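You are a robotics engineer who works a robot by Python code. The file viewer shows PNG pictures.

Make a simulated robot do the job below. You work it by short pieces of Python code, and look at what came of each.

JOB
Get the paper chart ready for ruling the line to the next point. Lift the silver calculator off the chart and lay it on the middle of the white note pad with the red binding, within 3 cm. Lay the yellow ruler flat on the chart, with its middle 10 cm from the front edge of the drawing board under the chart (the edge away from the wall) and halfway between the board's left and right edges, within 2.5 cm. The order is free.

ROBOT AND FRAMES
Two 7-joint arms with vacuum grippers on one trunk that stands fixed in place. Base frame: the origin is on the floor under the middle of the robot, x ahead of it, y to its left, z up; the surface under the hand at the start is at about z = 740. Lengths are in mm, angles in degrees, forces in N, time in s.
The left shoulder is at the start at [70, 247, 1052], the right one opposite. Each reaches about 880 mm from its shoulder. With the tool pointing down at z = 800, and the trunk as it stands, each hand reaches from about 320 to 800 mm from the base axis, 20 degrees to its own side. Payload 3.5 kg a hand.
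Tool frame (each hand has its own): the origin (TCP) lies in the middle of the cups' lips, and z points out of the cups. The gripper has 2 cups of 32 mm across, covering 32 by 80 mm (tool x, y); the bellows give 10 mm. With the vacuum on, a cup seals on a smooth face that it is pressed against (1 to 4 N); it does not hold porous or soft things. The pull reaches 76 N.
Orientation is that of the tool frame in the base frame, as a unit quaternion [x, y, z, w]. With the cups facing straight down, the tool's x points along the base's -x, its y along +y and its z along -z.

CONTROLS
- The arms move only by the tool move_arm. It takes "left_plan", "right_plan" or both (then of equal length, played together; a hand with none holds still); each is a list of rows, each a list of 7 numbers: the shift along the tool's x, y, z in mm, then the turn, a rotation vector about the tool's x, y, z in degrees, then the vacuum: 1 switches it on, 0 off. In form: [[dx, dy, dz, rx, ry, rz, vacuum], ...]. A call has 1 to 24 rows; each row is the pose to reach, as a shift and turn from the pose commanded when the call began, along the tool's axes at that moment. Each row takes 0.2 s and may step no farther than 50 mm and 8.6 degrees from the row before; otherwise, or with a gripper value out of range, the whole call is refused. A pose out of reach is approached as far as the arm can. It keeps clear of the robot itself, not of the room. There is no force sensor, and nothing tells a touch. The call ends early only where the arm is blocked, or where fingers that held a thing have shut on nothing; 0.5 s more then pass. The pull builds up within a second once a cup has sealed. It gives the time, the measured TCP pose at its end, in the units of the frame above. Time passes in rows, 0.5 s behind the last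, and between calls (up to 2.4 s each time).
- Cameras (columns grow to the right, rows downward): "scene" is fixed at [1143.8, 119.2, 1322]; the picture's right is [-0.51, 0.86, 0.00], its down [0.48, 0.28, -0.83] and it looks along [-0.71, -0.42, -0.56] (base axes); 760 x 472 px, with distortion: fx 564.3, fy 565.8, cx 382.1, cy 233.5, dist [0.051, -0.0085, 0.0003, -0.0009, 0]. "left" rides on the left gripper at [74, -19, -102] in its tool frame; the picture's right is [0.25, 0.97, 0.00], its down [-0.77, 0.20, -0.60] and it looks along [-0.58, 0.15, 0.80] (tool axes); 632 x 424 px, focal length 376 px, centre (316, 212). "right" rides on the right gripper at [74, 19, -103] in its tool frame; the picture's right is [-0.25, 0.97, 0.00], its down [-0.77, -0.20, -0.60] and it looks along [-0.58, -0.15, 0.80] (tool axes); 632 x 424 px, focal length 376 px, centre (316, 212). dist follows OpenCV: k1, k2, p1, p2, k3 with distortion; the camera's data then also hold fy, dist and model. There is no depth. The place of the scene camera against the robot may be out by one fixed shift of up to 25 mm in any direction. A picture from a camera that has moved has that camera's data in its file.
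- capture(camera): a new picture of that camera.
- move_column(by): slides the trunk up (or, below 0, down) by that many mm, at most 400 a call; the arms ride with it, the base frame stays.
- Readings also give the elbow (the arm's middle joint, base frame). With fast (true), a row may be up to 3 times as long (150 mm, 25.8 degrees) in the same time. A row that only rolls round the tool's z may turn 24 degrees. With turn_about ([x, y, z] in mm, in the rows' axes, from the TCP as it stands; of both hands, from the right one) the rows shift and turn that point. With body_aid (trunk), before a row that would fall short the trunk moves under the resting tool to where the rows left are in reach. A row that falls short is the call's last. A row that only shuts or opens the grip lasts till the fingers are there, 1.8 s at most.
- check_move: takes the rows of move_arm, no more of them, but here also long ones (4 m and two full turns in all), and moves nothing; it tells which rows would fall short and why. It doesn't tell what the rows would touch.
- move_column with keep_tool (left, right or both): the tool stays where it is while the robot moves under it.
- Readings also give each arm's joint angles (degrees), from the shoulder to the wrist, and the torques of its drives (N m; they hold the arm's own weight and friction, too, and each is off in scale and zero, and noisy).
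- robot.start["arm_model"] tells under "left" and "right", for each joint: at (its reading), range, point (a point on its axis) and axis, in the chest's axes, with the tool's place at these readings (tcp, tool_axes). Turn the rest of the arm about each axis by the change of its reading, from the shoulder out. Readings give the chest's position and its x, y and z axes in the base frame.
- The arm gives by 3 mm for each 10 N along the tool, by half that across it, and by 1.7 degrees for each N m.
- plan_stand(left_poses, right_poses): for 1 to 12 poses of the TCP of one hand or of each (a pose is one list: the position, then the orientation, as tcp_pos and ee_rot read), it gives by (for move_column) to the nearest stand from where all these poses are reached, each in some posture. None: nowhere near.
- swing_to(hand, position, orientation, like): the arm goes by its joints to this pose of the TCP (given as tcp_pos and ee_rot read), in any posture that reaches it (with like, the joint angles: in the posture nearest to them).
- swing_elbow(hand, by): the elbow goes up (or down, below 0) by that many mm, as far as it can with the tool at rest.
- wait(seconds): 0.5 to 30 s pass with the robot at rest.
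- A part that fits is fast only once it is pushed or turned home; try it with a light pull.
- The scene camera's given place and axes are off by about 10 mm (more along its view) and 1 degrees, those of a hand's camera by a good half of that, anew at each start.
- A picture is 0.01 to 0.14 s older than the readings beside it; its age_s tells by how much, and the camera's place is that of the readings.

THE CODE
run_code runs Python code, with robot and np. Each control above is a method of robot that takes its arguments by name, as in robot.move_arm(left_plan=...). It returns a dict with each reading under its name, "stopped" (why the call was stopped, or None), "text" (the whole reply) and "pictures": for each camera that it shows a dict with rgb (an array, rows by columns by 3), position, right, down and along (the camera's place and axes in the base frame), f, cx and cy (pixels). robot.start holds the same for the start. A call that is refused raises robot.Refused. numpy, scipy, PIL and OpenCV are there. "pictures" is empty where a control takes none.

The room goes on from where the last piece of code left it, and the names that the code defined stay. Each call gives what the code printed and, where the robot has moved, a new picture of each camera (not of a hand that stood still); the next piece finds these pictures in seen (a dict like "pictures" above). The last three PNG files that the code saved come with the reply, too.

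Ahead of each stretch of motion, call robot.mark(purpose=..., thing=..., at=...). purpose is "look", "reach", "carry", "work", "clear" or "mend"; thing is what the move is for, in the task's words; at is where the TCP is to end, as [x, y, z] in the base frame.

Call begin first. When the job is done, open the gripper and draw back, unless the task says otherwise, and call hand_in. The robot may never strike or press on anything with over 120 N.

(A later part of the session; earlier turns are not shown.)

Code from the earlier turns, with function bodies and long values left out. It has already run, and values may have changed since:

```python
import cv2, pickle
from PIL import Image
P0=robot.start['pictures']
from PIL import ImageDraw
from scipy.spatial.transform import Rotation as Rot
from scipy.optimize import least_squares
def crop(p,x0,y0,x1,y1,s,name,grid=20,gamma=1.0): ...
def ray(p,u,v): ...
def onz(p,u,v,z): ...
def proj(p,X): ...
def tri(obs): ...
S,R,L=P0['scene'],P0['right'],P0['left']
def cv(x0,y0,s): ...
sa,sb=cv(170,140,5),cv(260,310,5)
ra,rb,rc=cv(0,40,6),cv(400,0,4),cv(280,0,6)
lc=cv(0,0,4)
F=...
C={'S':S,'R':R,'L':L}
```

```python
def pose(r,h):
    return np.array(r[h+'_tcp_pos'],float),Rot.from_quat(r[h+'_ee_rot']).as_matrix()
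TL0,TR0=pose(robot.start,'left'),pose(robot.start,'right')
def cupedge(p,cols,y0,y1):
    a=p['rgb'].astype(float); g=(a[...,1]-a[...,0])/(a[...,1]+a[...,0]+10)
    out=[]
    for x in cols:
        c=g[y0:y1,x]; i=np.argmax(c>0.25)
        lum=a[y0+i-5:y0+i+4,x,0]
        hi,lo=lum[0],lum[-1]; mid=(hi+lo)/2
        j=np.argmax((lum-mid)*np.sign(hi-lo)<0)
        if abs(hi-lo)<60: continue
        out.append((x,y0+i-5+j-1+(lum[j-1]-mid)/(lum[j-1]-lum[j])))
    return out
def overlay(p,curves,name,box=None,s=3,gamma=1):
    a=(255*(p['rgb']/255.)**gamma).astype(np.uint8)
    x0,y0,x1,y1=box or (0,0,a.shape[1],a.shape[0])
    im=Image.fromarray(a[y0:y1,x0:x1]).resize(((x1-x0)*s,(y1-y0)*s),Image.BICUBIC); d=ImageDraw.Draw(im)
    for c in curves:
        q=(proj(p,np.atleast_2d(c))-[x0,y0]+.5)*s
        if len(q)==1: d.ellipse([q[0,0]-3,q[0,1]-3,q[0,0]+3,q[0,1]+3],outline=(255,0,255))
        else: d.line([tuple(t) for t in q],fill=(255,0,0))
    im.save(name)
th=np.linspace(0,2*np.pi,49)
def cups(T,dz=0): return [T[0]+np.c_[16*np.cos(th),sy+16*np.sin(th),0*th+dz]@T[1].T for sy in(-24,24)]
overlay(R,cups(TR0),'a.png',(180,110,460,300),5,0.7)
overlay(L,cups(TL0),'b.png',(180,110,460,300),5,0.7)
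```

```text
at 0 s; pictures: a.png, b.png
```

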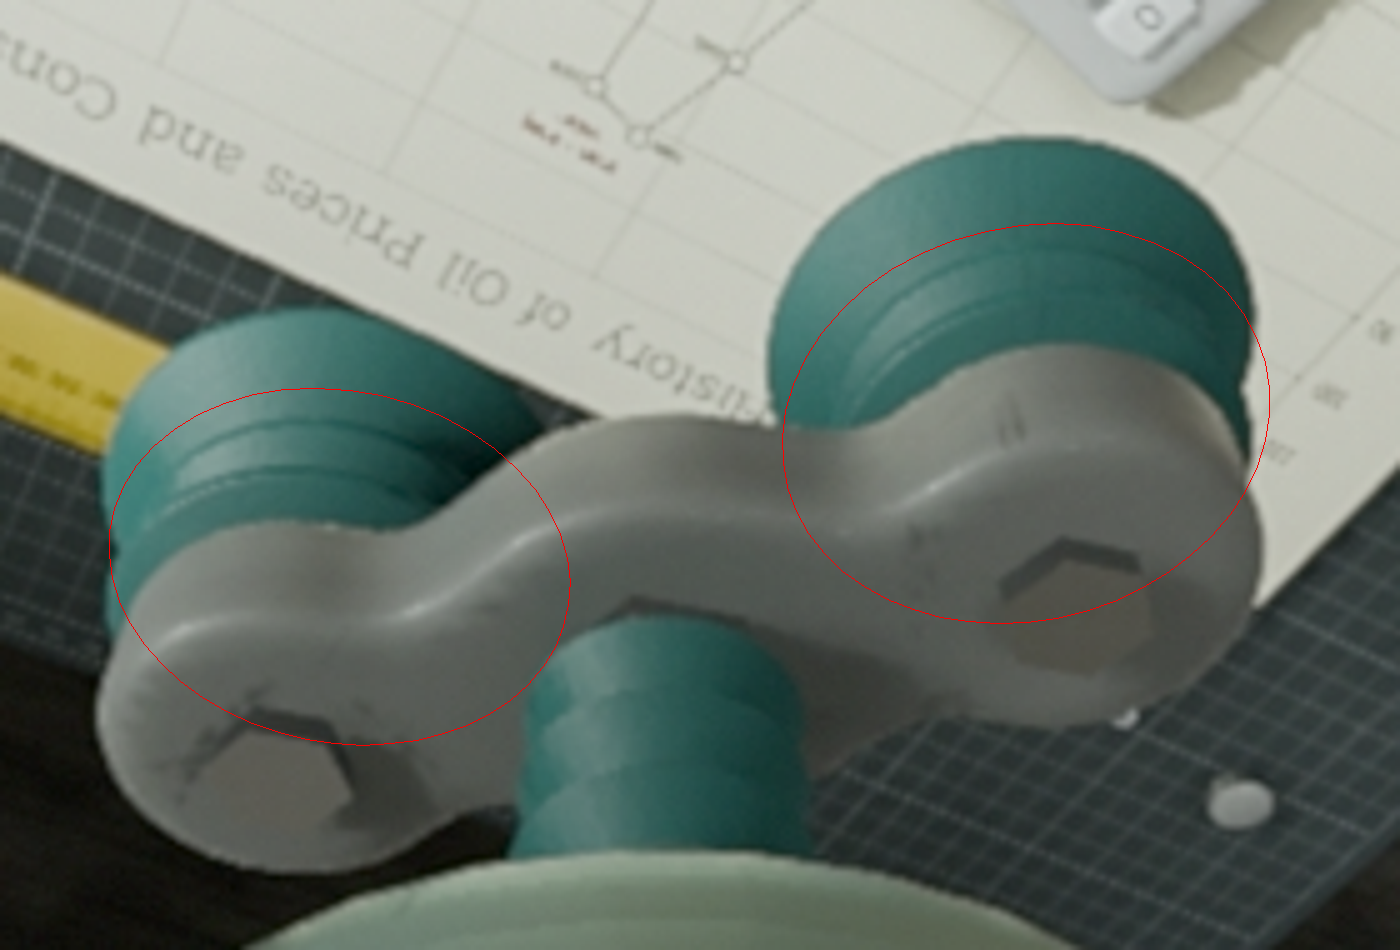

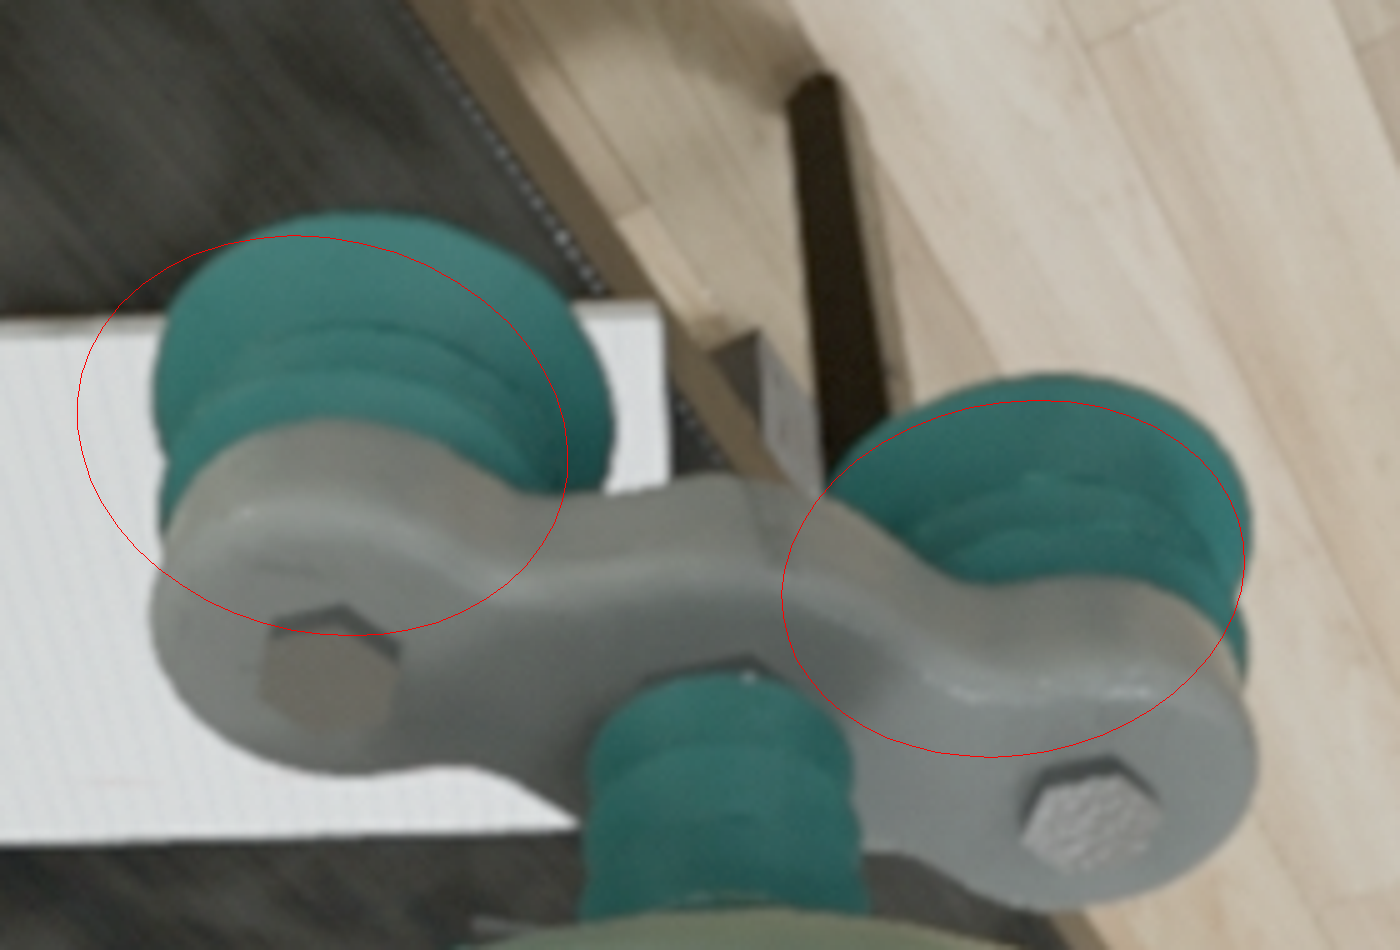

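```python
from scipy.ndimage import map_coordinates, gaussian_filter
oc=cv(180,110,5)
CE={'R':{24:[(768,360),(790,275),(850,203),(930,158),(1040,136),(1130,152),(1200,200),(1240,260),(1253,320)],-24:[(103,480),(120,410),(170,350),(240,317),(310,307),(400,325),(480,367)]},
'L':{-24:[(153,390),(170,310),(240,238),(360,210),(470,232),(560,295),(605,370),(613,430)],24:[(890,418),(970,383),(1060,372),(1150,390),(1220,445),(1251,525)]}}
cen={('R',24):(1010,335),('R',-24):(335,485),('L',-24):(385,405),('L',24):(1030,545)}
def refine(p,uv,n,w=2.0):
    t=np.linspace(-w,w,41); a=p['rgb'].astype(float)
    f=lambda d:np.stack([map_coordinates(a[...,k],[uv[1]+(t+d)*n[1],uv[0]+(t+d)*n[0]],order=3) for k in range(3)],1)
    g=np.linalg.norm(f(.7)-f(-.7),axis=1); return np.array(uv)+t[g.argmax()]*n
CEp={}
for h in CE:
    CEp[h]=[]
    for sy,pts in CE[h].items():
        for q in pts:
            n=np.array(q,float)-cen[h,sy]; n/=np.linalg.norm(n)
            CEp[h].append((sy,refine(C[h],oc(*q),n,1.2)))
def corr(p,x):
    A=np.c_[p['right'],p['down'],p['along']]
    U,_,Vt=np.linalg.svd(A);A=U@Vt
    q=dict(p);q['position']=np.array(p['position'])+A@x[:3]
    B=A@Rot.from_rotvec(np.radians(x[3:6])).as_matrix()
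    q['right'],q['down'],q['along']=B.T
    return q
PIC={'S':('S',S),'R':('R',R),'L':('L',L)}
a1,b1=cv(505,130,12),cv(260,50,12)
KN=[('S',TL0[0]+TL0[1]@[0,-24,0],a1(347,540)),('S',TL0[0]+TL0[1]@[0,24,0],a1(773,645)),('S',TR0[0]+TR0[1]@[0,-24,0],b1(373,508)),('S',TR0[0]+TR0[1]@[0,24,0],b1(634,566))]
LEV=[(['bBR','bFL','c1'],0.7),(['pad1','pad2','pad3','padb1','padb2'],0.7),(['rul1','rul2'],1),(['er1','er2'],1),(['MC','EQ'],2)]
EXTRA=[lambda X:(X['bFL'][2]-X['mat'][2]-5)/3,lambda X:(X['rul1'][2]-X['mat'][2]-3)/2, lambda X:(X['mat'][2]-742)/6]
def BA(verbose=True):
    ks=list(F)
    x0=np.r_[np.zeros(18),np.concatenate([tri([(PIC[c][1],*uv) for c,uv in F[k]])[0] for k in ks])]
    def res(x,show=False):
        e={'S':x[:6],'R':x[6:12],'L':x[12:18]}
        c={k:corr(p,e[h]) for k,(h,p) in PIC.items()}
        X=dict(zip(ks,x[18:].reshape(-1,3)))
        r=[e['S']/[15,15,18,.8,.8,.8],e['R']/[4,4,5,.5,.5,.5],e['L']/[4,4,5,.5,.5,.5]]
        for k in ks:
            rr=[proj(c[n],X[k])-uv for n,uv in F[k]]
            r+=[t/0.6 for t in rr]
            if show: print(k,X[k].round(1),[(n,round(float(np.linalg.norm(t)),1)) for (n,_),t in zip(F[k],rr)])
        for n,Y,uv in KN:
            r.append((proj(c[n],Y)-uv)/0.8)
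            if show: print('kn',r[-1].round(1))
        for h,T in(('R',TR0),('L',TL0)):
            rr=[]
            for sy,uv in CEp[h]:
                o,d=ray(c[h],*uv);o=T[1].T@(o-T[0]);d=T[1].T@d
                q=o+d*(-0.5-o[2])/d[2]; rr.append(np.hypot(q[0],q[1]-sy)-16)
            r.append(np.array(rr)/0.4)
            if show: print(h,np.round(rr,1))
        for g,s in LEV:
            z=np.array([X[k][2] for k in g]); r.append((z-z.mean())/s)
        r.append([f(X) for f in EXTRA])
        return np.concatenate(r)
    s=least_squares(res,x0,loss='soft_l1',f_scale=2)
    res(s.x,verbose)
    cov=np.linalg.inv(s.jac.T@s.jac);sd=np.sqrt(np.diag(cov))
    print(s.x[:18].reshape(3,6).round(2),'\n',sd[:18].reshape(3,6).round(2),'cost',s.cost)
    return {'S':s.x[:6],'R':s.x[6:12],'L':s.x[12:18]},dict(zip(ks,s.x[18:].reshape(-1,3))),dict(zip(ks,sd[18:].reshape(-1,3)))
E,X,SD=BA(); print(SD['MC'],SD['rul1'])
```

```text
bBR [ 379.2 -762.6  747.4] [('S', 0.4), ('R', 0.1)]
bFL [ 473.  -241.6  747.4] [('S', 0.3), ('L', 0.1)]
rul1 [ 432.3 -754.7  745.5] [('S', 0.6), ('R', 0.3)]
rul2 [ 457.6 -780.4  745.9] [('S', 0.2), ('R', 0.1)]
MC [ 439.3 -479.1  765.7] [('S', 0.2), ('R', 0.0)]
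EQ [ 474.9 -407.3  763.3] [('S', 0.2), ('R', 0.1)]
peb [ 733.5 -443.9  748.6] [('S', 0.1), ('R', 0.0)]
mat [ 529.6 -169.3  742. ] [('S', 0.3), ('L', 0.2)]
pad1 [ 635.2 -232.7  747.9] [('S', 0.2), ('R', 0.3), ('L', 0.2)]
pad2 [ 777.6 -189.6  748.6] [('S', 0.1), ('R', 0.1), ('L', 0.4)]
pad3 [575.1 -30.2 748. ] [('S', 0.2), ('L', 0.2)]
padb1 [ 629.1 -211.4  748. ] [('S', 0.2), ('L', 0.1)]
padb2 [ 771.9 -168.8  748.5] [('S', 0.5), ('L', 0.6)]
er1 [ 782.  -249.4  750.6] [('S', 0.8), ('R', 0.4), ('L', 0.9)]
er2 [ 803.6 -256.4  752.4] [('S', 0.1), ('R', 0.5), ('L', 0.3)]
c1 [ 503.9 -545.6  746.8] [('S', 0.8), ('R', 0.2)]
kn [0.1 0.2]
kn [-0.2  0. ]
kn [ 0.1 -0.8]
kn [ 0.1 -0.6]
R [ 0.2  0.1  0.  -0.1 -0.2 -0.1 -0.   0.   0.3  0.2  0.1 -0.2 -0.1  0.1
  0.1  0.3]
L [ 0.   0.2  0.  -0.1 -0.   0.1  0.2  0.4  0.5 -0.1 -0.1 -0.1 -0.1  0.1]
[[-14.41  -1.67  -7.31   0.93  -0.7   -0.61]
 [  0.98   4.81  -1.83  -0.47  -0.15   0.68]
 [ -1.59   4.57  -7.92   0.78  -0.45  -0.13]] 
 [[4.46 4.53 3.11 0.28 0.28 0.18]
 [0.47 0.59 0.61 0.26 0.19 0.19]
 [0.49 0.73 0.69 0.32 0.19 0.18]] cost 18.662308310956288
[1.16651553 0.94110736 1.50263375] [1.60568919 2.14410179 1.71165601]
at 0 s; pictures: none, as the robot has not moved
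```

```python
Sc,Rc,Lc=corr(S,E['S']),corr(R,E['R']),corr(L,E['L'])
def ortho(p,c,ang,w,h,z,s,name,gamma=1,grid=20):
    # picture right = direction ang, up = ang+90
    ex=np.array([np.cos(np.radians(ang)),np.sin(np.radians(ang)),0]);ey=np.array([-ex[1],ex[0],0])
    U,V=np.meshgrid((np.arange(w*s)+.5)/s-w/2,h/2-(np.arange(h*s)+.5)/s)
    W=np.array([c[0],c[1],z])+U[...,None]*ex+V[...,None]*ey
    q=proj(p,W).astype(np.float32)
    a=cv2.remap((255*(p['rgb']/255.)**gamma).astype(np.uint8),q[...,0],q[...,1],cv2.INTER_CUBIC)
    im=Image.fromarray(a);d=ImageDraw.Draw(im)
    for u in range(-(w//2//grid)*grid,w//2,grid):
        d.text(((u+w/2)*s,0),str(u),fill=(255,0,0))
        for v in range(-(h//2//grid)*grid,h//2,grid):
            x,y=(u+w/2)*s,(h/2-v)*s; d.ellipse([x-1,y-1,x+1,y+1],fill=(255,0,0))
    for v in range(-(h//2//grid)*grid,h//2,grid): d.text((0,(h/2-v)*s-5),str(v),fill=(255,0,0))
    if name: im.save(name)
    return im
def quad(n,Q):
    Q=np.array(Q);print(n,Q.round(1).tolist(),'centre',Q.mean(0).round(1))
    for i in range(4):
        d=Q[(i+1)%4]-Q[i];print('   ',round(np.linalg.norm(d),1),round(np.degrees(np.arctan2(d[1],d[0])),1))
    return Q
board=quad('board',[onz(Sc,*sa(*q),747.3) for q in[(1232,677),(967,127),(299,191),(321,808)]])
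ruler=quad('ruler',[onz(Sc,*sa(*q),745.5) for q in[(214,682),(221,249),(136,258),(106,695)]])
pad=quad('pad',[onz(Sc,*sb(*q),748.2) for q in[(545,119),(1271,259),(1231,708),(383,514)]])
calc=quad('calc',[onz(Sc,*sa(*q),762) for q in[(660,530),(936,533),(949,320),(703,318)]])
ortho(Sc,calc.mean(0),120,180,200,762,5,'a.png',2,10)
ortho(Rc,calc.mean(0),120,180,200,762,5,'b.png',1,10)
ortho(Sc,(520,-400),-90,1000,700,746,1,'c.png',0.8,50)
```

```text
board [[472.1, -241.6, 747.3], [167.2, -548.6, 747.3], [377.6, -764.1, 747.3], [684.2, -455.2, 747.3]] centre [ 425.3 -502.4  747.3]
    432.7 -134.8
    301.1 -45.7
    435.2 45.2
    301.0 134.8
ruler [[653.0, -534.5, 745.5], [432.1, -756.4, 745.5], [456.7, -780.8, 745.5], [676.9, -559.7, 745.5]] centre [ 554.7 -657.9  745.5]
    313.2 -134.9
    34.7 -44.6
    312.0 45.1
    34.8 133.4
pad [[635.2, -232.4, 748.2], [575.5, -29.9, 748.2], [717.4, 12.7, 748.2], [777.1, -189.7, 748.2]] centre [ 676.3 -109.8  748.2]
    211.1 106.4
    148.1 16.7
    211.1 -73.6
    148.2 -163.3
calc [[520.8, -447.5, 762.0], [470.7, -363.0, 762.0], [342.0, -442.6, 762.0], [392.7, -527.2, 762.0]] centre [ 431.5 -445.1  762. ]
    98.3 120.6
    151.4 -148.2
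    98.6 -59.1
    150.9 31.9
at 0 s; pictures: a.png, b.png, c.png
```

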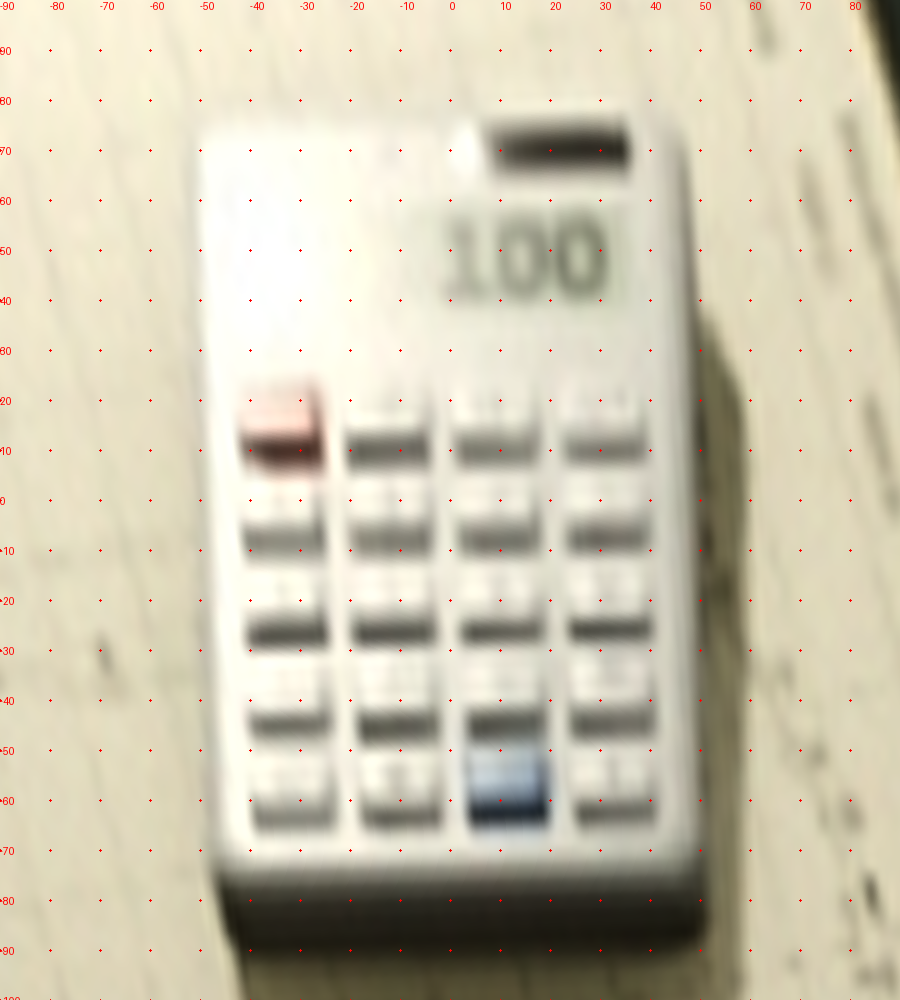

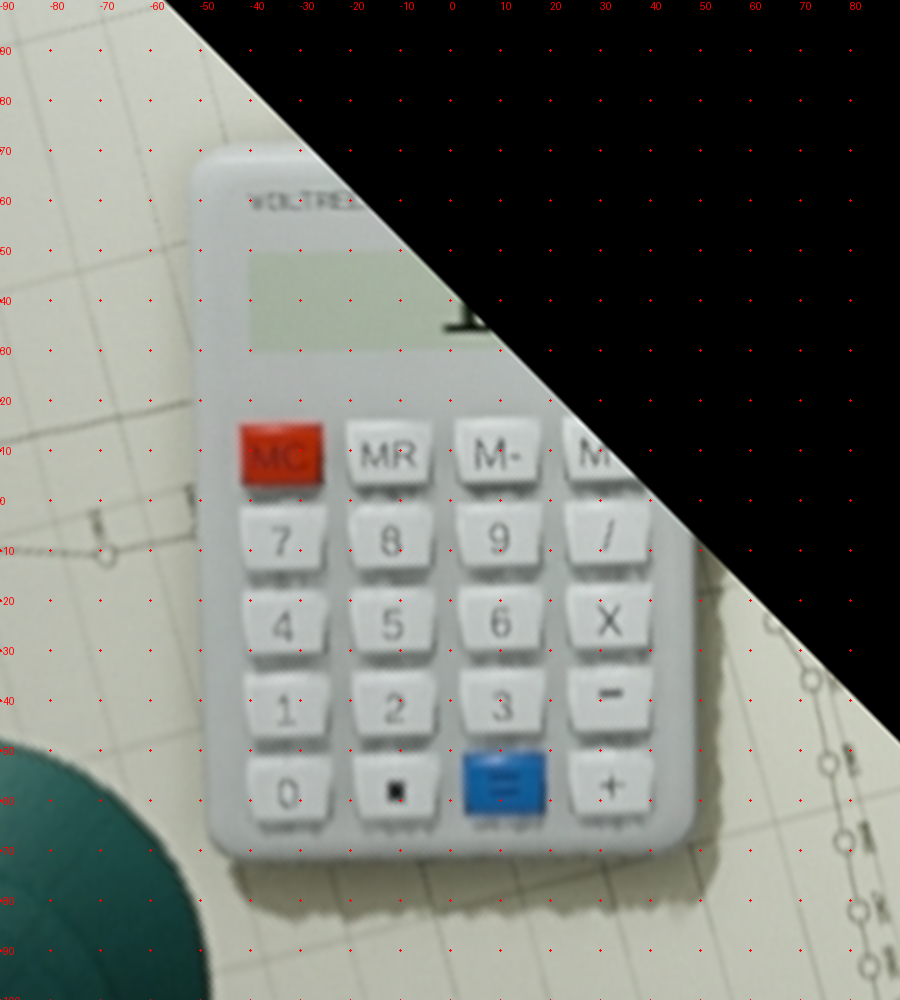

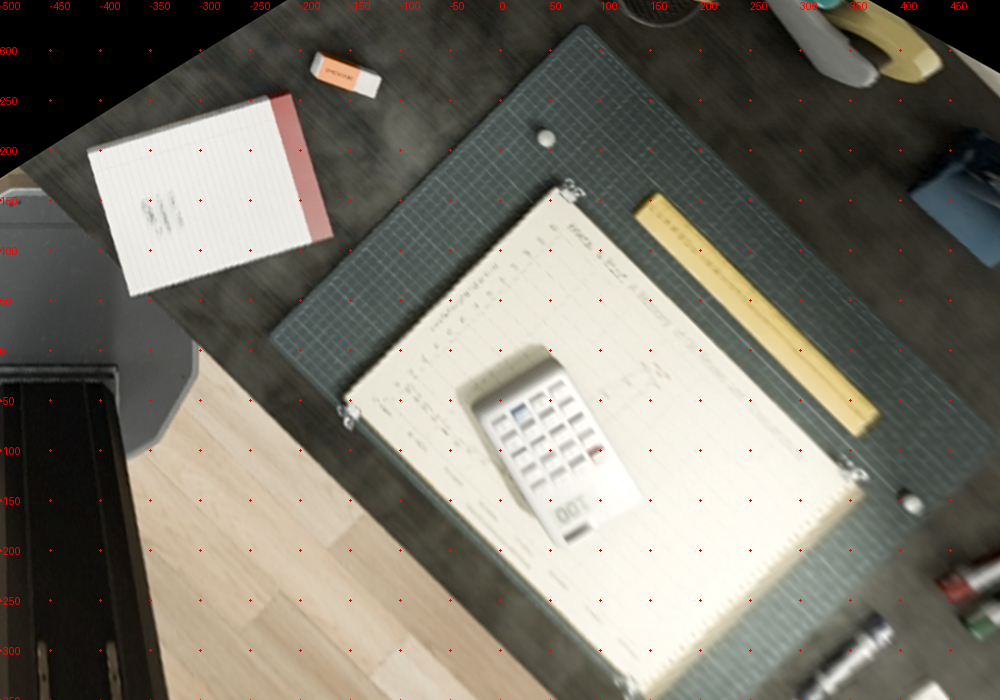

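```python
D0=np.diag([-1.,1,-1])
def ori(yaw,tilt=0):
    return Rot.from_euler('z',yaw,degrees=True).as_matrix()@Rot.from_euler('y',tilt,degrees=True).as_matrix()@D0
CMD=[TR0[0].copy(),TR0[1].copy()]
def rel(p,Rm,v,T=None):
    T=T or CMD
    return [*map(float,T[1].T@(np.array(p)-T[0])),*map(float,np.degrees(Rot.from_matrix(T[1].T@Rm).as_rotvec())),v]
def path(ctrl,R1,vac,vmax=42,n=None,turn=(0,1)):
    # Bezier through control points from the commanded pose, eased in and out
    from math import comb
    Pn=np.array([CMD[0]]+[np.array(c,float) for c in ctrl]);m=len(Pn)-1
    t=np.linspace(0,1,400);B=sum(comb(m,i)*(t**i*(1-t)**(m-i))[:,None]*Pn[i] for i in range(m+1))
    s=np.r_[0,np.cumsum(np.linalg.norm(np.diff(B,axis=0),axis=1))]
    rv=Rot.from_matrix(CMD[1].T@R1).as_rotvec();ang=np.degrees(np.linalg.norm(rv))
    n=n or int(max(2,np.ceil(1.5*s[-1]/vmax),np.ceil(1.5*ang/8/(turn[1]-turn[0]))))
    out=[]
    for k in range(1,n+1):
        a=k/n;a=a*a*(3-2*a);b=np.clip((a-turn[0])/(turn[1]-turn[0]),0,1)
        out.append((np.array([np.interp(a*s[-1],s,B[:,j]) for j in range(3)]),CMD[1]@Rot.from_rotvec(rv*b).as_matrix(),vac))
    return out
def go(ps):
    global last
    last=robot.move_arm(right_plan=[rel(*q) for q in ps])
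    CMD[0],CMD[1]=np.array(ps[-1][0],float),ps[-1][1]
    print(last['text']);print('stopped',last['stopped'],'cmd',CMD[0].round(1))
    return last
ex=np.array([np.cos(np.radians(120)),np.sin(np.radians(120)),0]);ey=np.array([-ex[1],ex[0],0])
G=calc.mean(0)-2*ex+40*ey;G[2]=765
RG=ori(31.2,2.1);print(G,RG.round(3))
seq=[(G+[0,0,55],RG,0),(G,RG,0),(G+[0,0,70],RG,0),([638,-121,830],ori(16.5,2.1),0),([638,-121,765],ori(16.5,2.1),0),([638,-121,830],ori(16.5,2.1),0),([555,-658,800],ori(-45),0),([555,-658,742],ori(-45),0),([390,-466,790],ori(-45),0),([390,-466,748],ori(-45),0)]
print(robot.check_move(right_plan=[rel(*q) for q in seq])['text'])
```

```text
[ 397.90245278 -466.83618137  765.        ] [[-0.855 -0.518 -0.031]
 [-0.518  0.855 -0.019]
 [ 0.037  0.    -0.999]]
every row is in reach
at 0 s; pictures: scene
```

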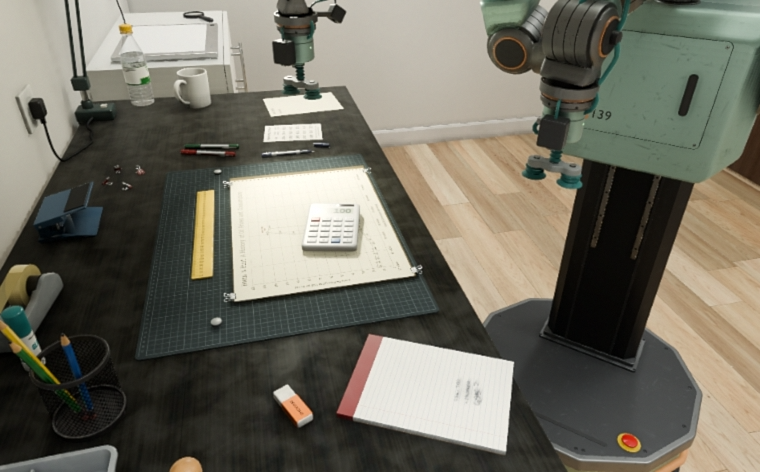

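```python
robot.mark(purpose='reach',thing='silver calculator',at=G.tolist())
H=G-50*RG[:,2]
r1=go(path([H+[0,0,70],H],RG,0))
```

```text
t: 1.9
left_tcp_pos: [457.0, -52.5, 974.3]
left_ee_rot: [-0.001, 1.0, 0.0, 0.001]
left_joint angles: [138.8, -5.3, 61.2, 94.3, 51.5, -46.0, 13.1]
left_joint torques: [16.35, 7.52, 4.12, -6.24, -0.13, -0.03, 0.07]
left_elbow: [316.8, 184.6, 1307.4]
right_tcp_pos: [398.5, -464.4, 814.9]
right_ee_rot: [-0.268, 0.963, -0.005, -0.016]
right_joint angles: [142.2, 15.2, -30.5, 119.8, -6.2, -21.3, -61.9]
right_joint torques: [18.11, -6.83, -0.14, -3.61, 0.04, 0.02, -0.03]
right_elbow: [298.3, -354.3, 1304.1]
right joints allow a turn about the tool's z of: [240.0, -120.0]
trunk travel left (down, up): [-548.0, 292.0]
chest position: [0.2, 1.2, 1051.7]
chest axes: [[1.0, 0.0, -0.0001], [0.0, 1.0, 0.0002], [0.0001, -0.0002, 1.0]]
stopped None cmd [ 399.5 -465.9  815. ]
at 2 s; pictures: scene, right
```

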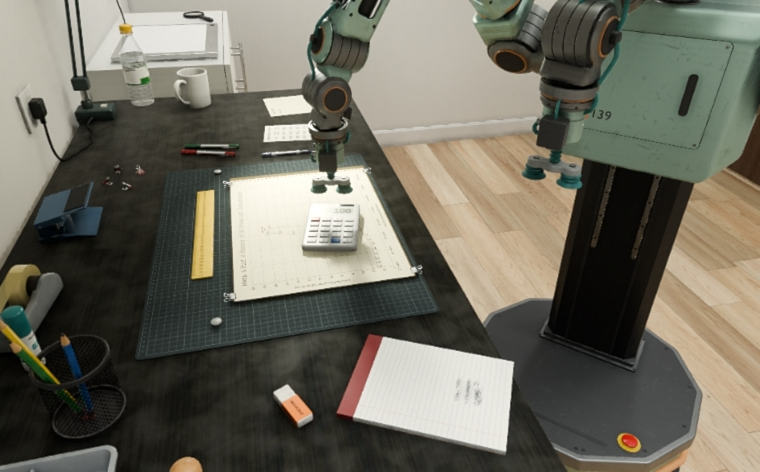

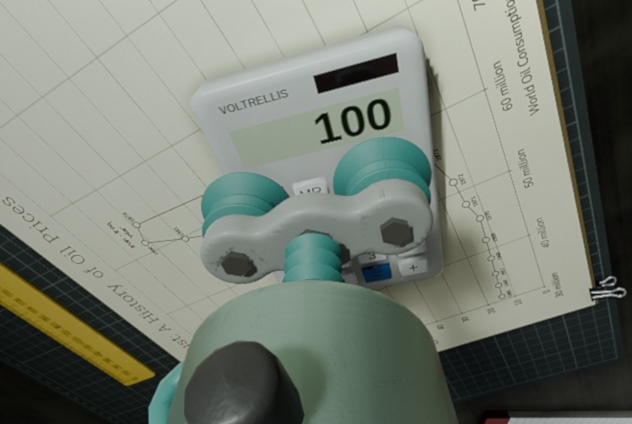

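```python
R1=seen['right'];S1=seen['scene'];R1c=corr(R1,E['R'])
crop(R1,180,15,450,215,5,'a.png')
crop(R1,0,180,240,400,5,'b.png',gamma=.7)
crop(R1,420,150,632,380,5,'c.png',gamma=.7)
print(R1['position'],r1['pictures'].keys())
```

```text
[ 328.4 -484.6  919.9] dict_keys([])
at 2 s; pictures: a.png, b.png, c.png
```

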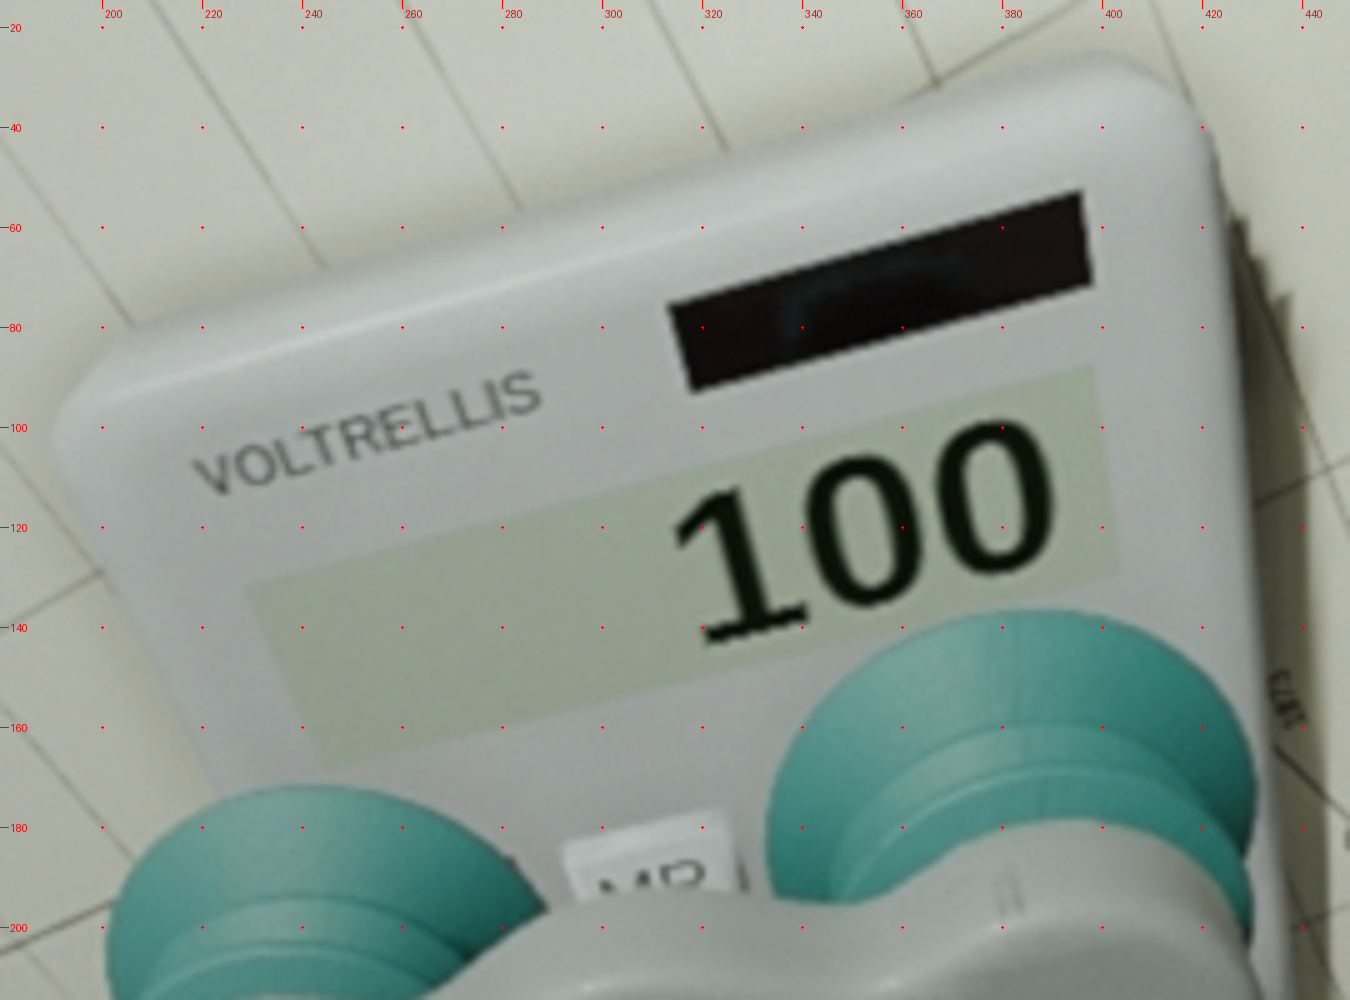

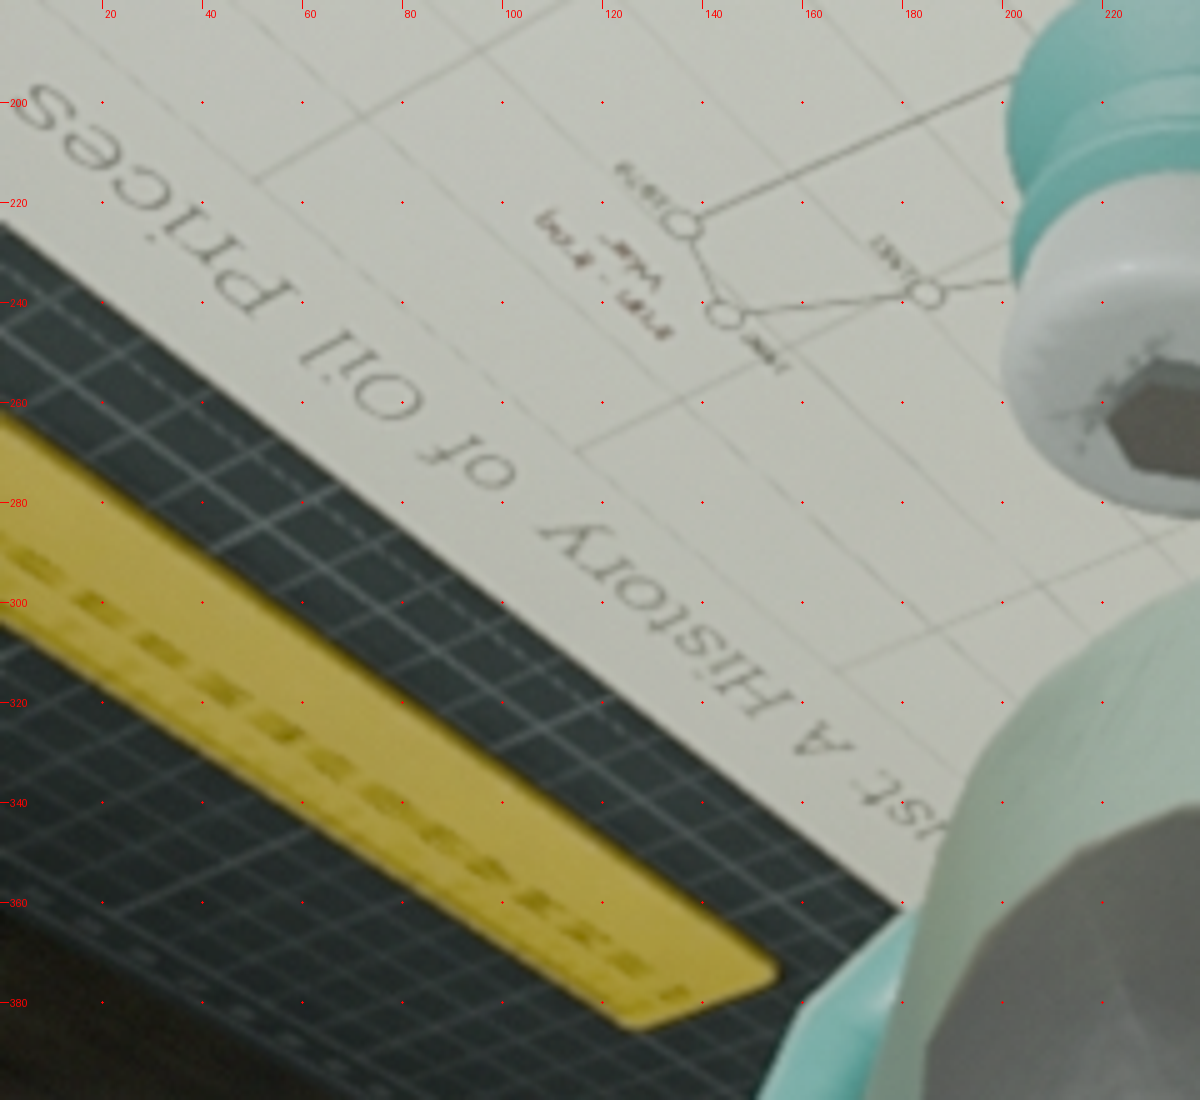

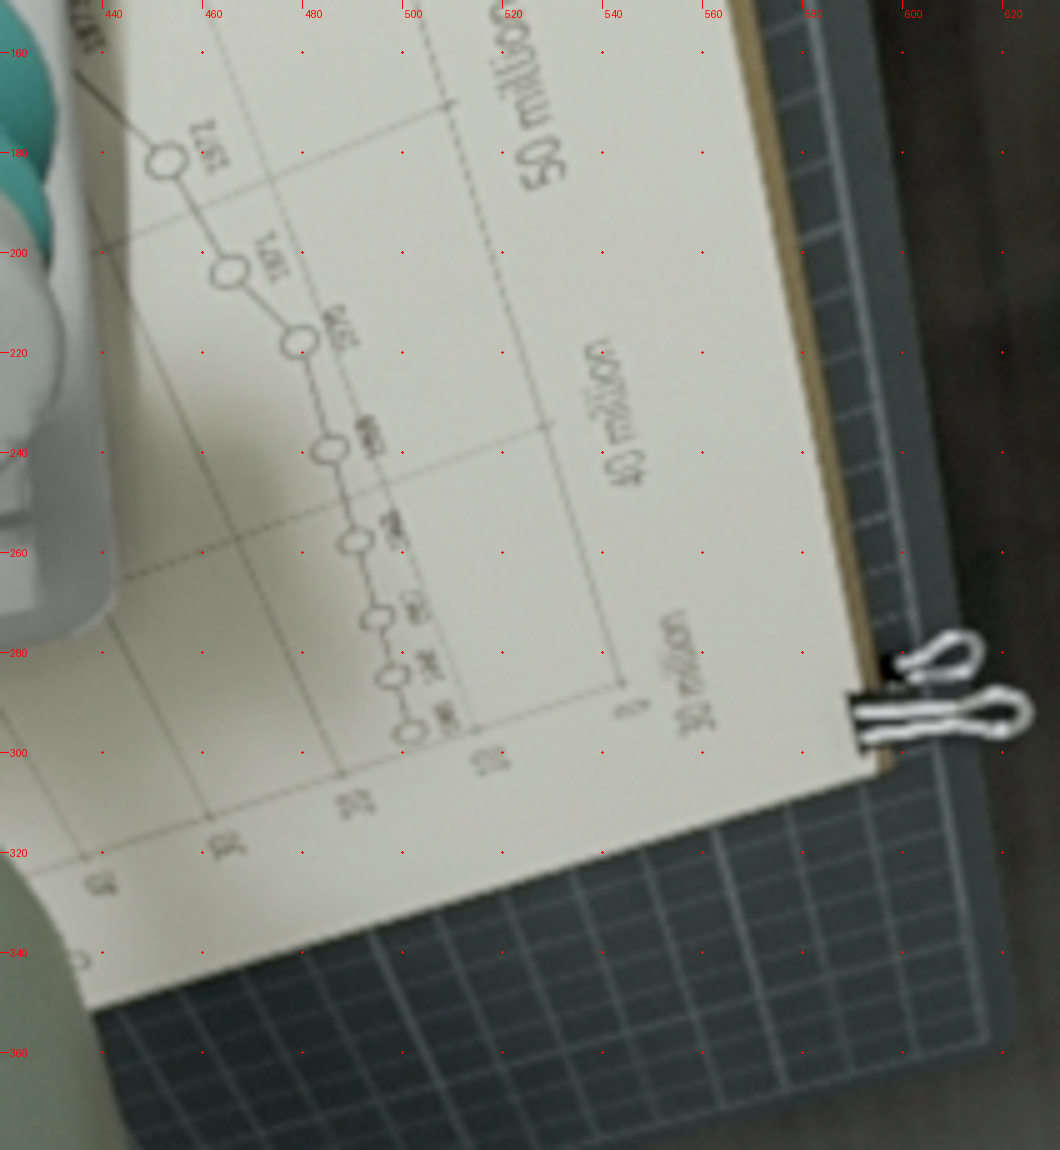

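```python
qa,qb,qc=cv(180,15,5),cv(0,180,5),cv(420,150,5)
PIC['R1']=('R',R1)
F['c1'].append(('R1',qb(724,313)))
F['c2']=[('R',rc(115,762)),('R1',qb(685,225))]
F['c3']=[('R',rc(284,733)),('R1',qb(927,294))]
F['c4']=[('R',rb(615,222)),('R1',qc(410,733))]
F['c5']=[('R',rb(503,120)),('R1',qc(354,541))]
F['c6']=[('R',rb(395,22)),('R1',qc(300,342))]
F['c7']=[('R',rb(731,119)),('R1',qc(622,684))]
F['bFL'].append(('R1',qc(896,769)))
F['mat'].append(('R1',qc(1022,1052)))
F['d1']=[('R',rc(260,193)),('R1',qa(241,587))]
F['d2']=[('R',rc(361,298)),('R1',qa(326,770))]
F['d3']=[('R',rc(551,59)),('R1',qa(706,645))]
F['sol']=[('S',sa(920,326)),('R1',qa(1087,238))]
F['zero']=[('S',sa(892,354)),('R1',qa(995,497))]
F['rul0']=[('S',sa(214,682)),('R1',qb(785,974))]
F['rul3']=[('S',sa(106,695)),('R1',qb(634,1035))]
LEV[0]=(['bBR','bFL','c1','c2','c3','c4','c5','c6','c7'],0.5);LEV[2]=(['rul0','rul1','rul2','rul3'],0.7);LEV[4]=(['d1','d2','d3','zero','sol'],1)
def BA(verbose=True):
    ks=list(F);pn=[k for k in PIC if PIC[k][0]!='S'];m=18+6*len(pn)
    x0=np.r_[E['S'],E['R'],E['L'],np.zeros(m-18),np.concatenate([tri([(corr(PIC[c][1],E[PIC[c][0]]),*uv) for c,uv in F[k]])[0] for k in ks])]
    out={}
    def res(x,show=False):
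        e={'S':x[:6],'R':x[6:12],'L':x[12:18]};pe=dict(zip(pn,x[18:m].reshape(-1,6)))
        c={k:corr(p,e[h]+pe.get(k,0)) for k,(h,p) in PIC.items()};out.update(c)
        X=dict(zip(ks,x[m:].reshape(-1,3)))
        r=[e['S']/[15,15,18,.8,.8,.8],e['R']/[4,4,5,.5,.5,.5],e['L']/[4,4,5,.5,.5,.5]]+[v/[.4,.4,.4,.1,.1,.1] for v in pe.values()]
        for k in ks:
            rr=[proj(c[n],X[k])-uv for n,uv in F[k]]
            r+=[t/0.5 for t in rr]
            if show: print(k,X[k].round(1),[(n,round(float(np.linalg.norm(t)),1)) for (n,_),t in zip(F[k],rr)])
        for n,Y,uv in KN: r.append((proj(c[n],Y)-uv)/0.8)
        for h,T in(('R',TR0),('L',TL0)):
            rr=[];cc=corr(PIC[h][1],e[h])
            for sy,uv in CEp[h]:
                o,d=ray(cc,*uv);o=T[1].T@(o-T[0]);d=T[1].T@d
                q=o+d*(-0.5-o[2])/d[2]; rr.append(np.hypot(q[0],q[1]-sy)-16)
            r.append(np.array(rr)/0.4)
        for g,s in LEV:
            z=np.array([X[k][2] for k in g]); r.append((z-z.mean())/s)
        r.append([f(X) for f in EXTRA])
        return np.concatenate(r)
    s=least_squares(res,x0,loss='soft_l1',f_scale=2,x_scale='jac',max_nfev=25)
    res(s.x,verbose)
    sd=np.sqrt(np.diag(np.linalg.inv(s.jac.T@s.jac)))
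    print(s.x[:m].reshape(-1,6).round(2),'cost',s.cost)
    return {'S':s.x[:6],'R':s.x[6:12],'L':s.x[12:18]},dict(zip(ks,s.x[m:].reshape(-1,3))),dict(zip(ks,sd[m:].reshape(-1,3))),out
E,X,SD,CC=BA();print(SD['d1'])
disp=quad('disp',[onz(CC['R1'],*qa(*q),z) for q,z in[((241,587),X['d1'][2]),((1096,363),X['d1'][2]),((1121,572),X['d2'][2]),((326,770),X['d2'][2])]])
T1=pose(r1,'right')
overlay(CC['R1'],cups(T1,(T1[0][2]-disp[:,2].mean())),'a.png',(170,10,460,300),4)
```

```text
bBR [ 378.  -760.   747.9] [('S', 0.4), ('R', 0.1)]
bFL [ 473.1 -240.9  748. ] [('S', 0.6), ('L', 0.0), ('R1', 0.1)]
rul1 [ 430.9 -752.4  745.7] [('S', 0.6), ('R', 0.3)]
rul2 [ 456.2 -778.2  745.9] [('S', 0.2), ('R', 0.1)]
MC [ 438.6 -477.8  766.6] [('S', 0.1), ('R', 0.0)]
EQ [ 474.6 -406.1  763.6] [('S', 0.2), ('R', 0.1)]
peb [ 732.7 -443.1  748.3] [('S', 0.0), ('R', 0.0)]
mat [ 529.  -168.3  743.4] [('S', 0.7), ('L', 0.1), ('R1', 0.3)]
pad1 [ 635.1 -231.9  748.5] [('S', 0.1), ('R', 0.2), ('L', 0.2)]
pad2 [ 777.5 -189.1  749.1] [('S', 0.1), ('R', 0.1), ('L', 0.3)]
pad3 [575.  -29.9 748.5] [('S', 0.2), ('L', 0.1)]
padb1 [ 628.9 -210.8  748.4] [('S', 0.2), ('L', 0.1)]
padb2 [ 771.8 -168.3  748.9] [('S', 0.5), ('L', 0.5)]
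er1 [ 781.9 -248.8  750.8] [('S', 0.8), ('R', 0.4), ('L', 1.0)]
er2 [ 803.4 -255.8  752.7] [('S', 0.1), ('R', 0.4), ('L', 0.2)]
c1 [ 502.7 -544.5  747.5] [('S', 1.2), ('R', 0.2), ('R1', 0.3)]
c2 [ 489.5 -549.2  747.8] [('R', 0.2), ('R1', 0.1)]
c3 [ 492.2 -520.9  747.9] [('R', 0.2), ('R1', 0.2)]
c4 [ 485.1 -309.2  747.9] [('R', 0.2), ('R1', 0.2)]
c5 [ 456.1 -334.9  747.8] [('R', 0.2), ('R1', 0.2)]
c6 [ 430.2 -357.5  747.9] [('R', 0.2), ('R1', 0.2)]
c7 [ 469.1 -287.2  747.8] [('R', 0.1), ('R1', 0.1)]
d1 [ 407.2 -503.   767.6] [('R', 0.2), ('R1', 0.1)]
d2 [ 423.9 -492.8  767.1] [('R', 0.3), ('R1', 0.2)]
d3 [ 401.6 -461.8  767.3] [('R', 0.4), ('R1', 0.2)]
sol [ 359.3 -442.5  768. ] [('S', 0.3), ('R1', 0.1)]
zero [ 381.5 -441.5  767.2] [('S', 0.1), ('R1', 0.0)]
rul0 [ 651.7 -533.2  745.3] [('S', 0.2), ('R1', 0.1)]
rul3 [ 676.6 -557.6  746. ] [('S', 0.1), ('R1', 0.1)]
[[-1.779e+01  6.700e-01 -6.470e+00  1.090e+00 -4.400e-01 -7.300e-01]
 [ 9.100e-01  5.390e+00 -1.750e+00 -1.900e-01 -1.300e-01  8.000e-01]
 [-1.790e+00  4.310e+00 -7.920e+00  6.600e-01 -3.600e-01 -1.100e-01]
 [ 3.600e-01  1.200e-01 -9.000e-02 -4.000e-02  5.000e-02  9.000e-02]
 [ 2.000e-02 -4.000e-02 -5.000e-02  3.000e-02 -1.000e-02  0.000e+00]
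 [-3.800e-01 -1.700e-01  2.000e-02  5.000e-02 -7.000e-02 -3.000e-02]] cost 27.542702701692065
[0.76277641 0.53668146 1.30602203]
disp [[407.2, -503.0, 767.6], [368.4, -437.8, 767.6], [384.9, -428.3, 767.1], [423.8, -492.8, 767.1]] centre [ 396.1 -465.5  767.3]
    75.9 120.8
    19.1 29.8
    75.3 -58.9
    19.5 -148.2
at 2 s; pictures: a.png
```

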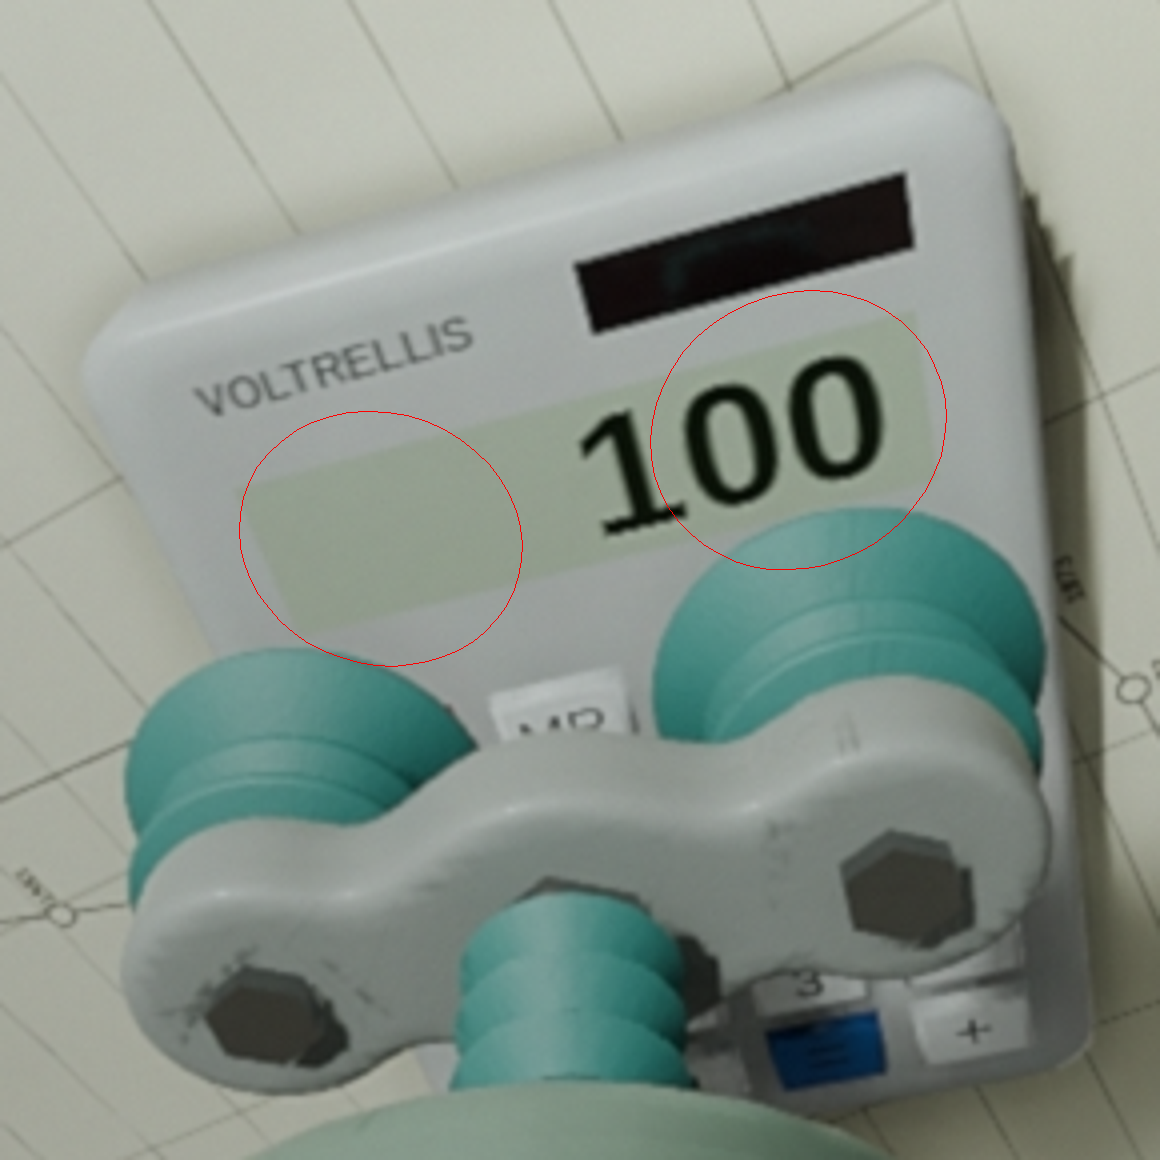

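```python
Gp=G+2.0*RG[:,2]
robot.mark(purpose='reach',thing='silver calculator',at=Gp.tolist())
n_=RG[:,2]
r2=go([(Gp-38*n_,RG,0),(Gp-18*n_,RG,0),(Gp-6*n_,RG,0),(Gp,RG,1)])
```

```text
t: 3.1
left_tcp_pos: [455.6, -51.1, 976.2]
left_ee_rot: [-0.001, 1.0, 0.0, 0.001]
left_joint angles: [138.8, -5.3, 61.2, 94.3, 51.4, -45.9, 13.1]
left_joint torques: [16.76, 6.89, 3.71, -5.61, -0.12, -0.01, 0.03]
left_elbow: [316.8, 184.6, 1307.4]
right_tcp_pos: [397.1, -465.4, 763.8]
right_ee_rot: [-0.271, 0.962, -0.005, -0.018]
right_joint angles: [134.6, 18.1, -28.1, 118.0, -6.7, -15.3, -62.0]
right_joint torques: [-9.97, 7.42, 2.28, 6.26, 0.13, -0.16, -0.12]
right_elbow: [328.5, -371.6, 1266.4]
right joints allow a turn about the tool's z of: [250.0, -120.0]
trunk travel left (down, up): [-548.0, 292.0]
chest position: [-1.3, 1.0, 1051.2]
chest axes: [[1.0, 0.0, 0.0002], [0.0, 1.0, -0.0006], [-0.0002, 0.0006, 1.0]]
stopped None cmd [ 397.8 -466.9  763. ]
at 3 s; pictures: scene, right
```

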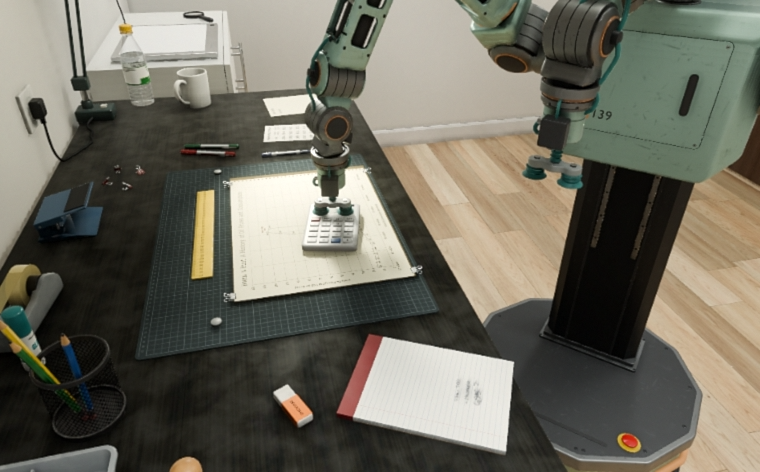

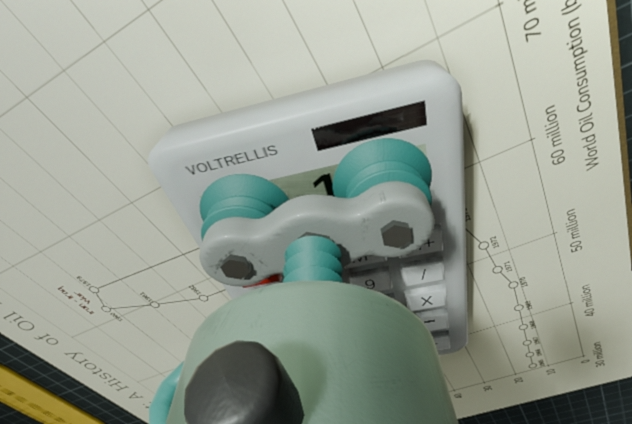

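```python
R2=seen['right'];S2=seen['scene']
AM=robot.start['arm_model']['right']
def fk(r):
    q=np.array(r['right_joint angles'])-AM['at'];Rm=np.eye(3);t=np.zeros(3);ax=[];pt=[]
    for i in range(7):
        a=Rm@np.array(AM['axis'][i]);p=Rm@np.array(AM['point'][i])+t;ax.append(a);pt.append(p)
        Q=Rot.from_rotvec(a/np.linalg.norm(a)*np.radians(q[i])).as_matrix();Rm=Q@Rm;t=Q@(t-p)+p
    tcp=Rm@np.array(AM['tcp'])+t
    J=np.array([np.cross(a,tcp-p)/1000 for a,p in zip(ax,pt)])
    return tcp,J,np.array(ax),np.array(pt)
def force(r,ref):
    tcp,J,_,_=fk(r);d=np.array(r['right_joint torques'])-ref['right_joint torques']
    f=np.linalg.lstsq(J,-d,rcond=None)[0];return f.round(1),(J@f+d).round(2)
print(fk(r1)[0],fk(r2)[0],force(r2,r1))
crop(R2,130,40,480,360,4,'a.png')
crop(R2,420,200,632,400,5,'b.png')
overlay(corr(R2,E['R']),[X[k] for k in X],'c.png',None,2)
```

```text
[ 398.95086782 -464.79848917 -236.73778001] [ 398.30332876 -465.23303257 -287.04128163] (array([ 3. ,  1.9, 84. ]), array([ 0.37,  0.82,  0.04, -0.07, -0.07, -0.16, -0.09]))
at 3 s; pictures: a.png, b.png, c.png
```

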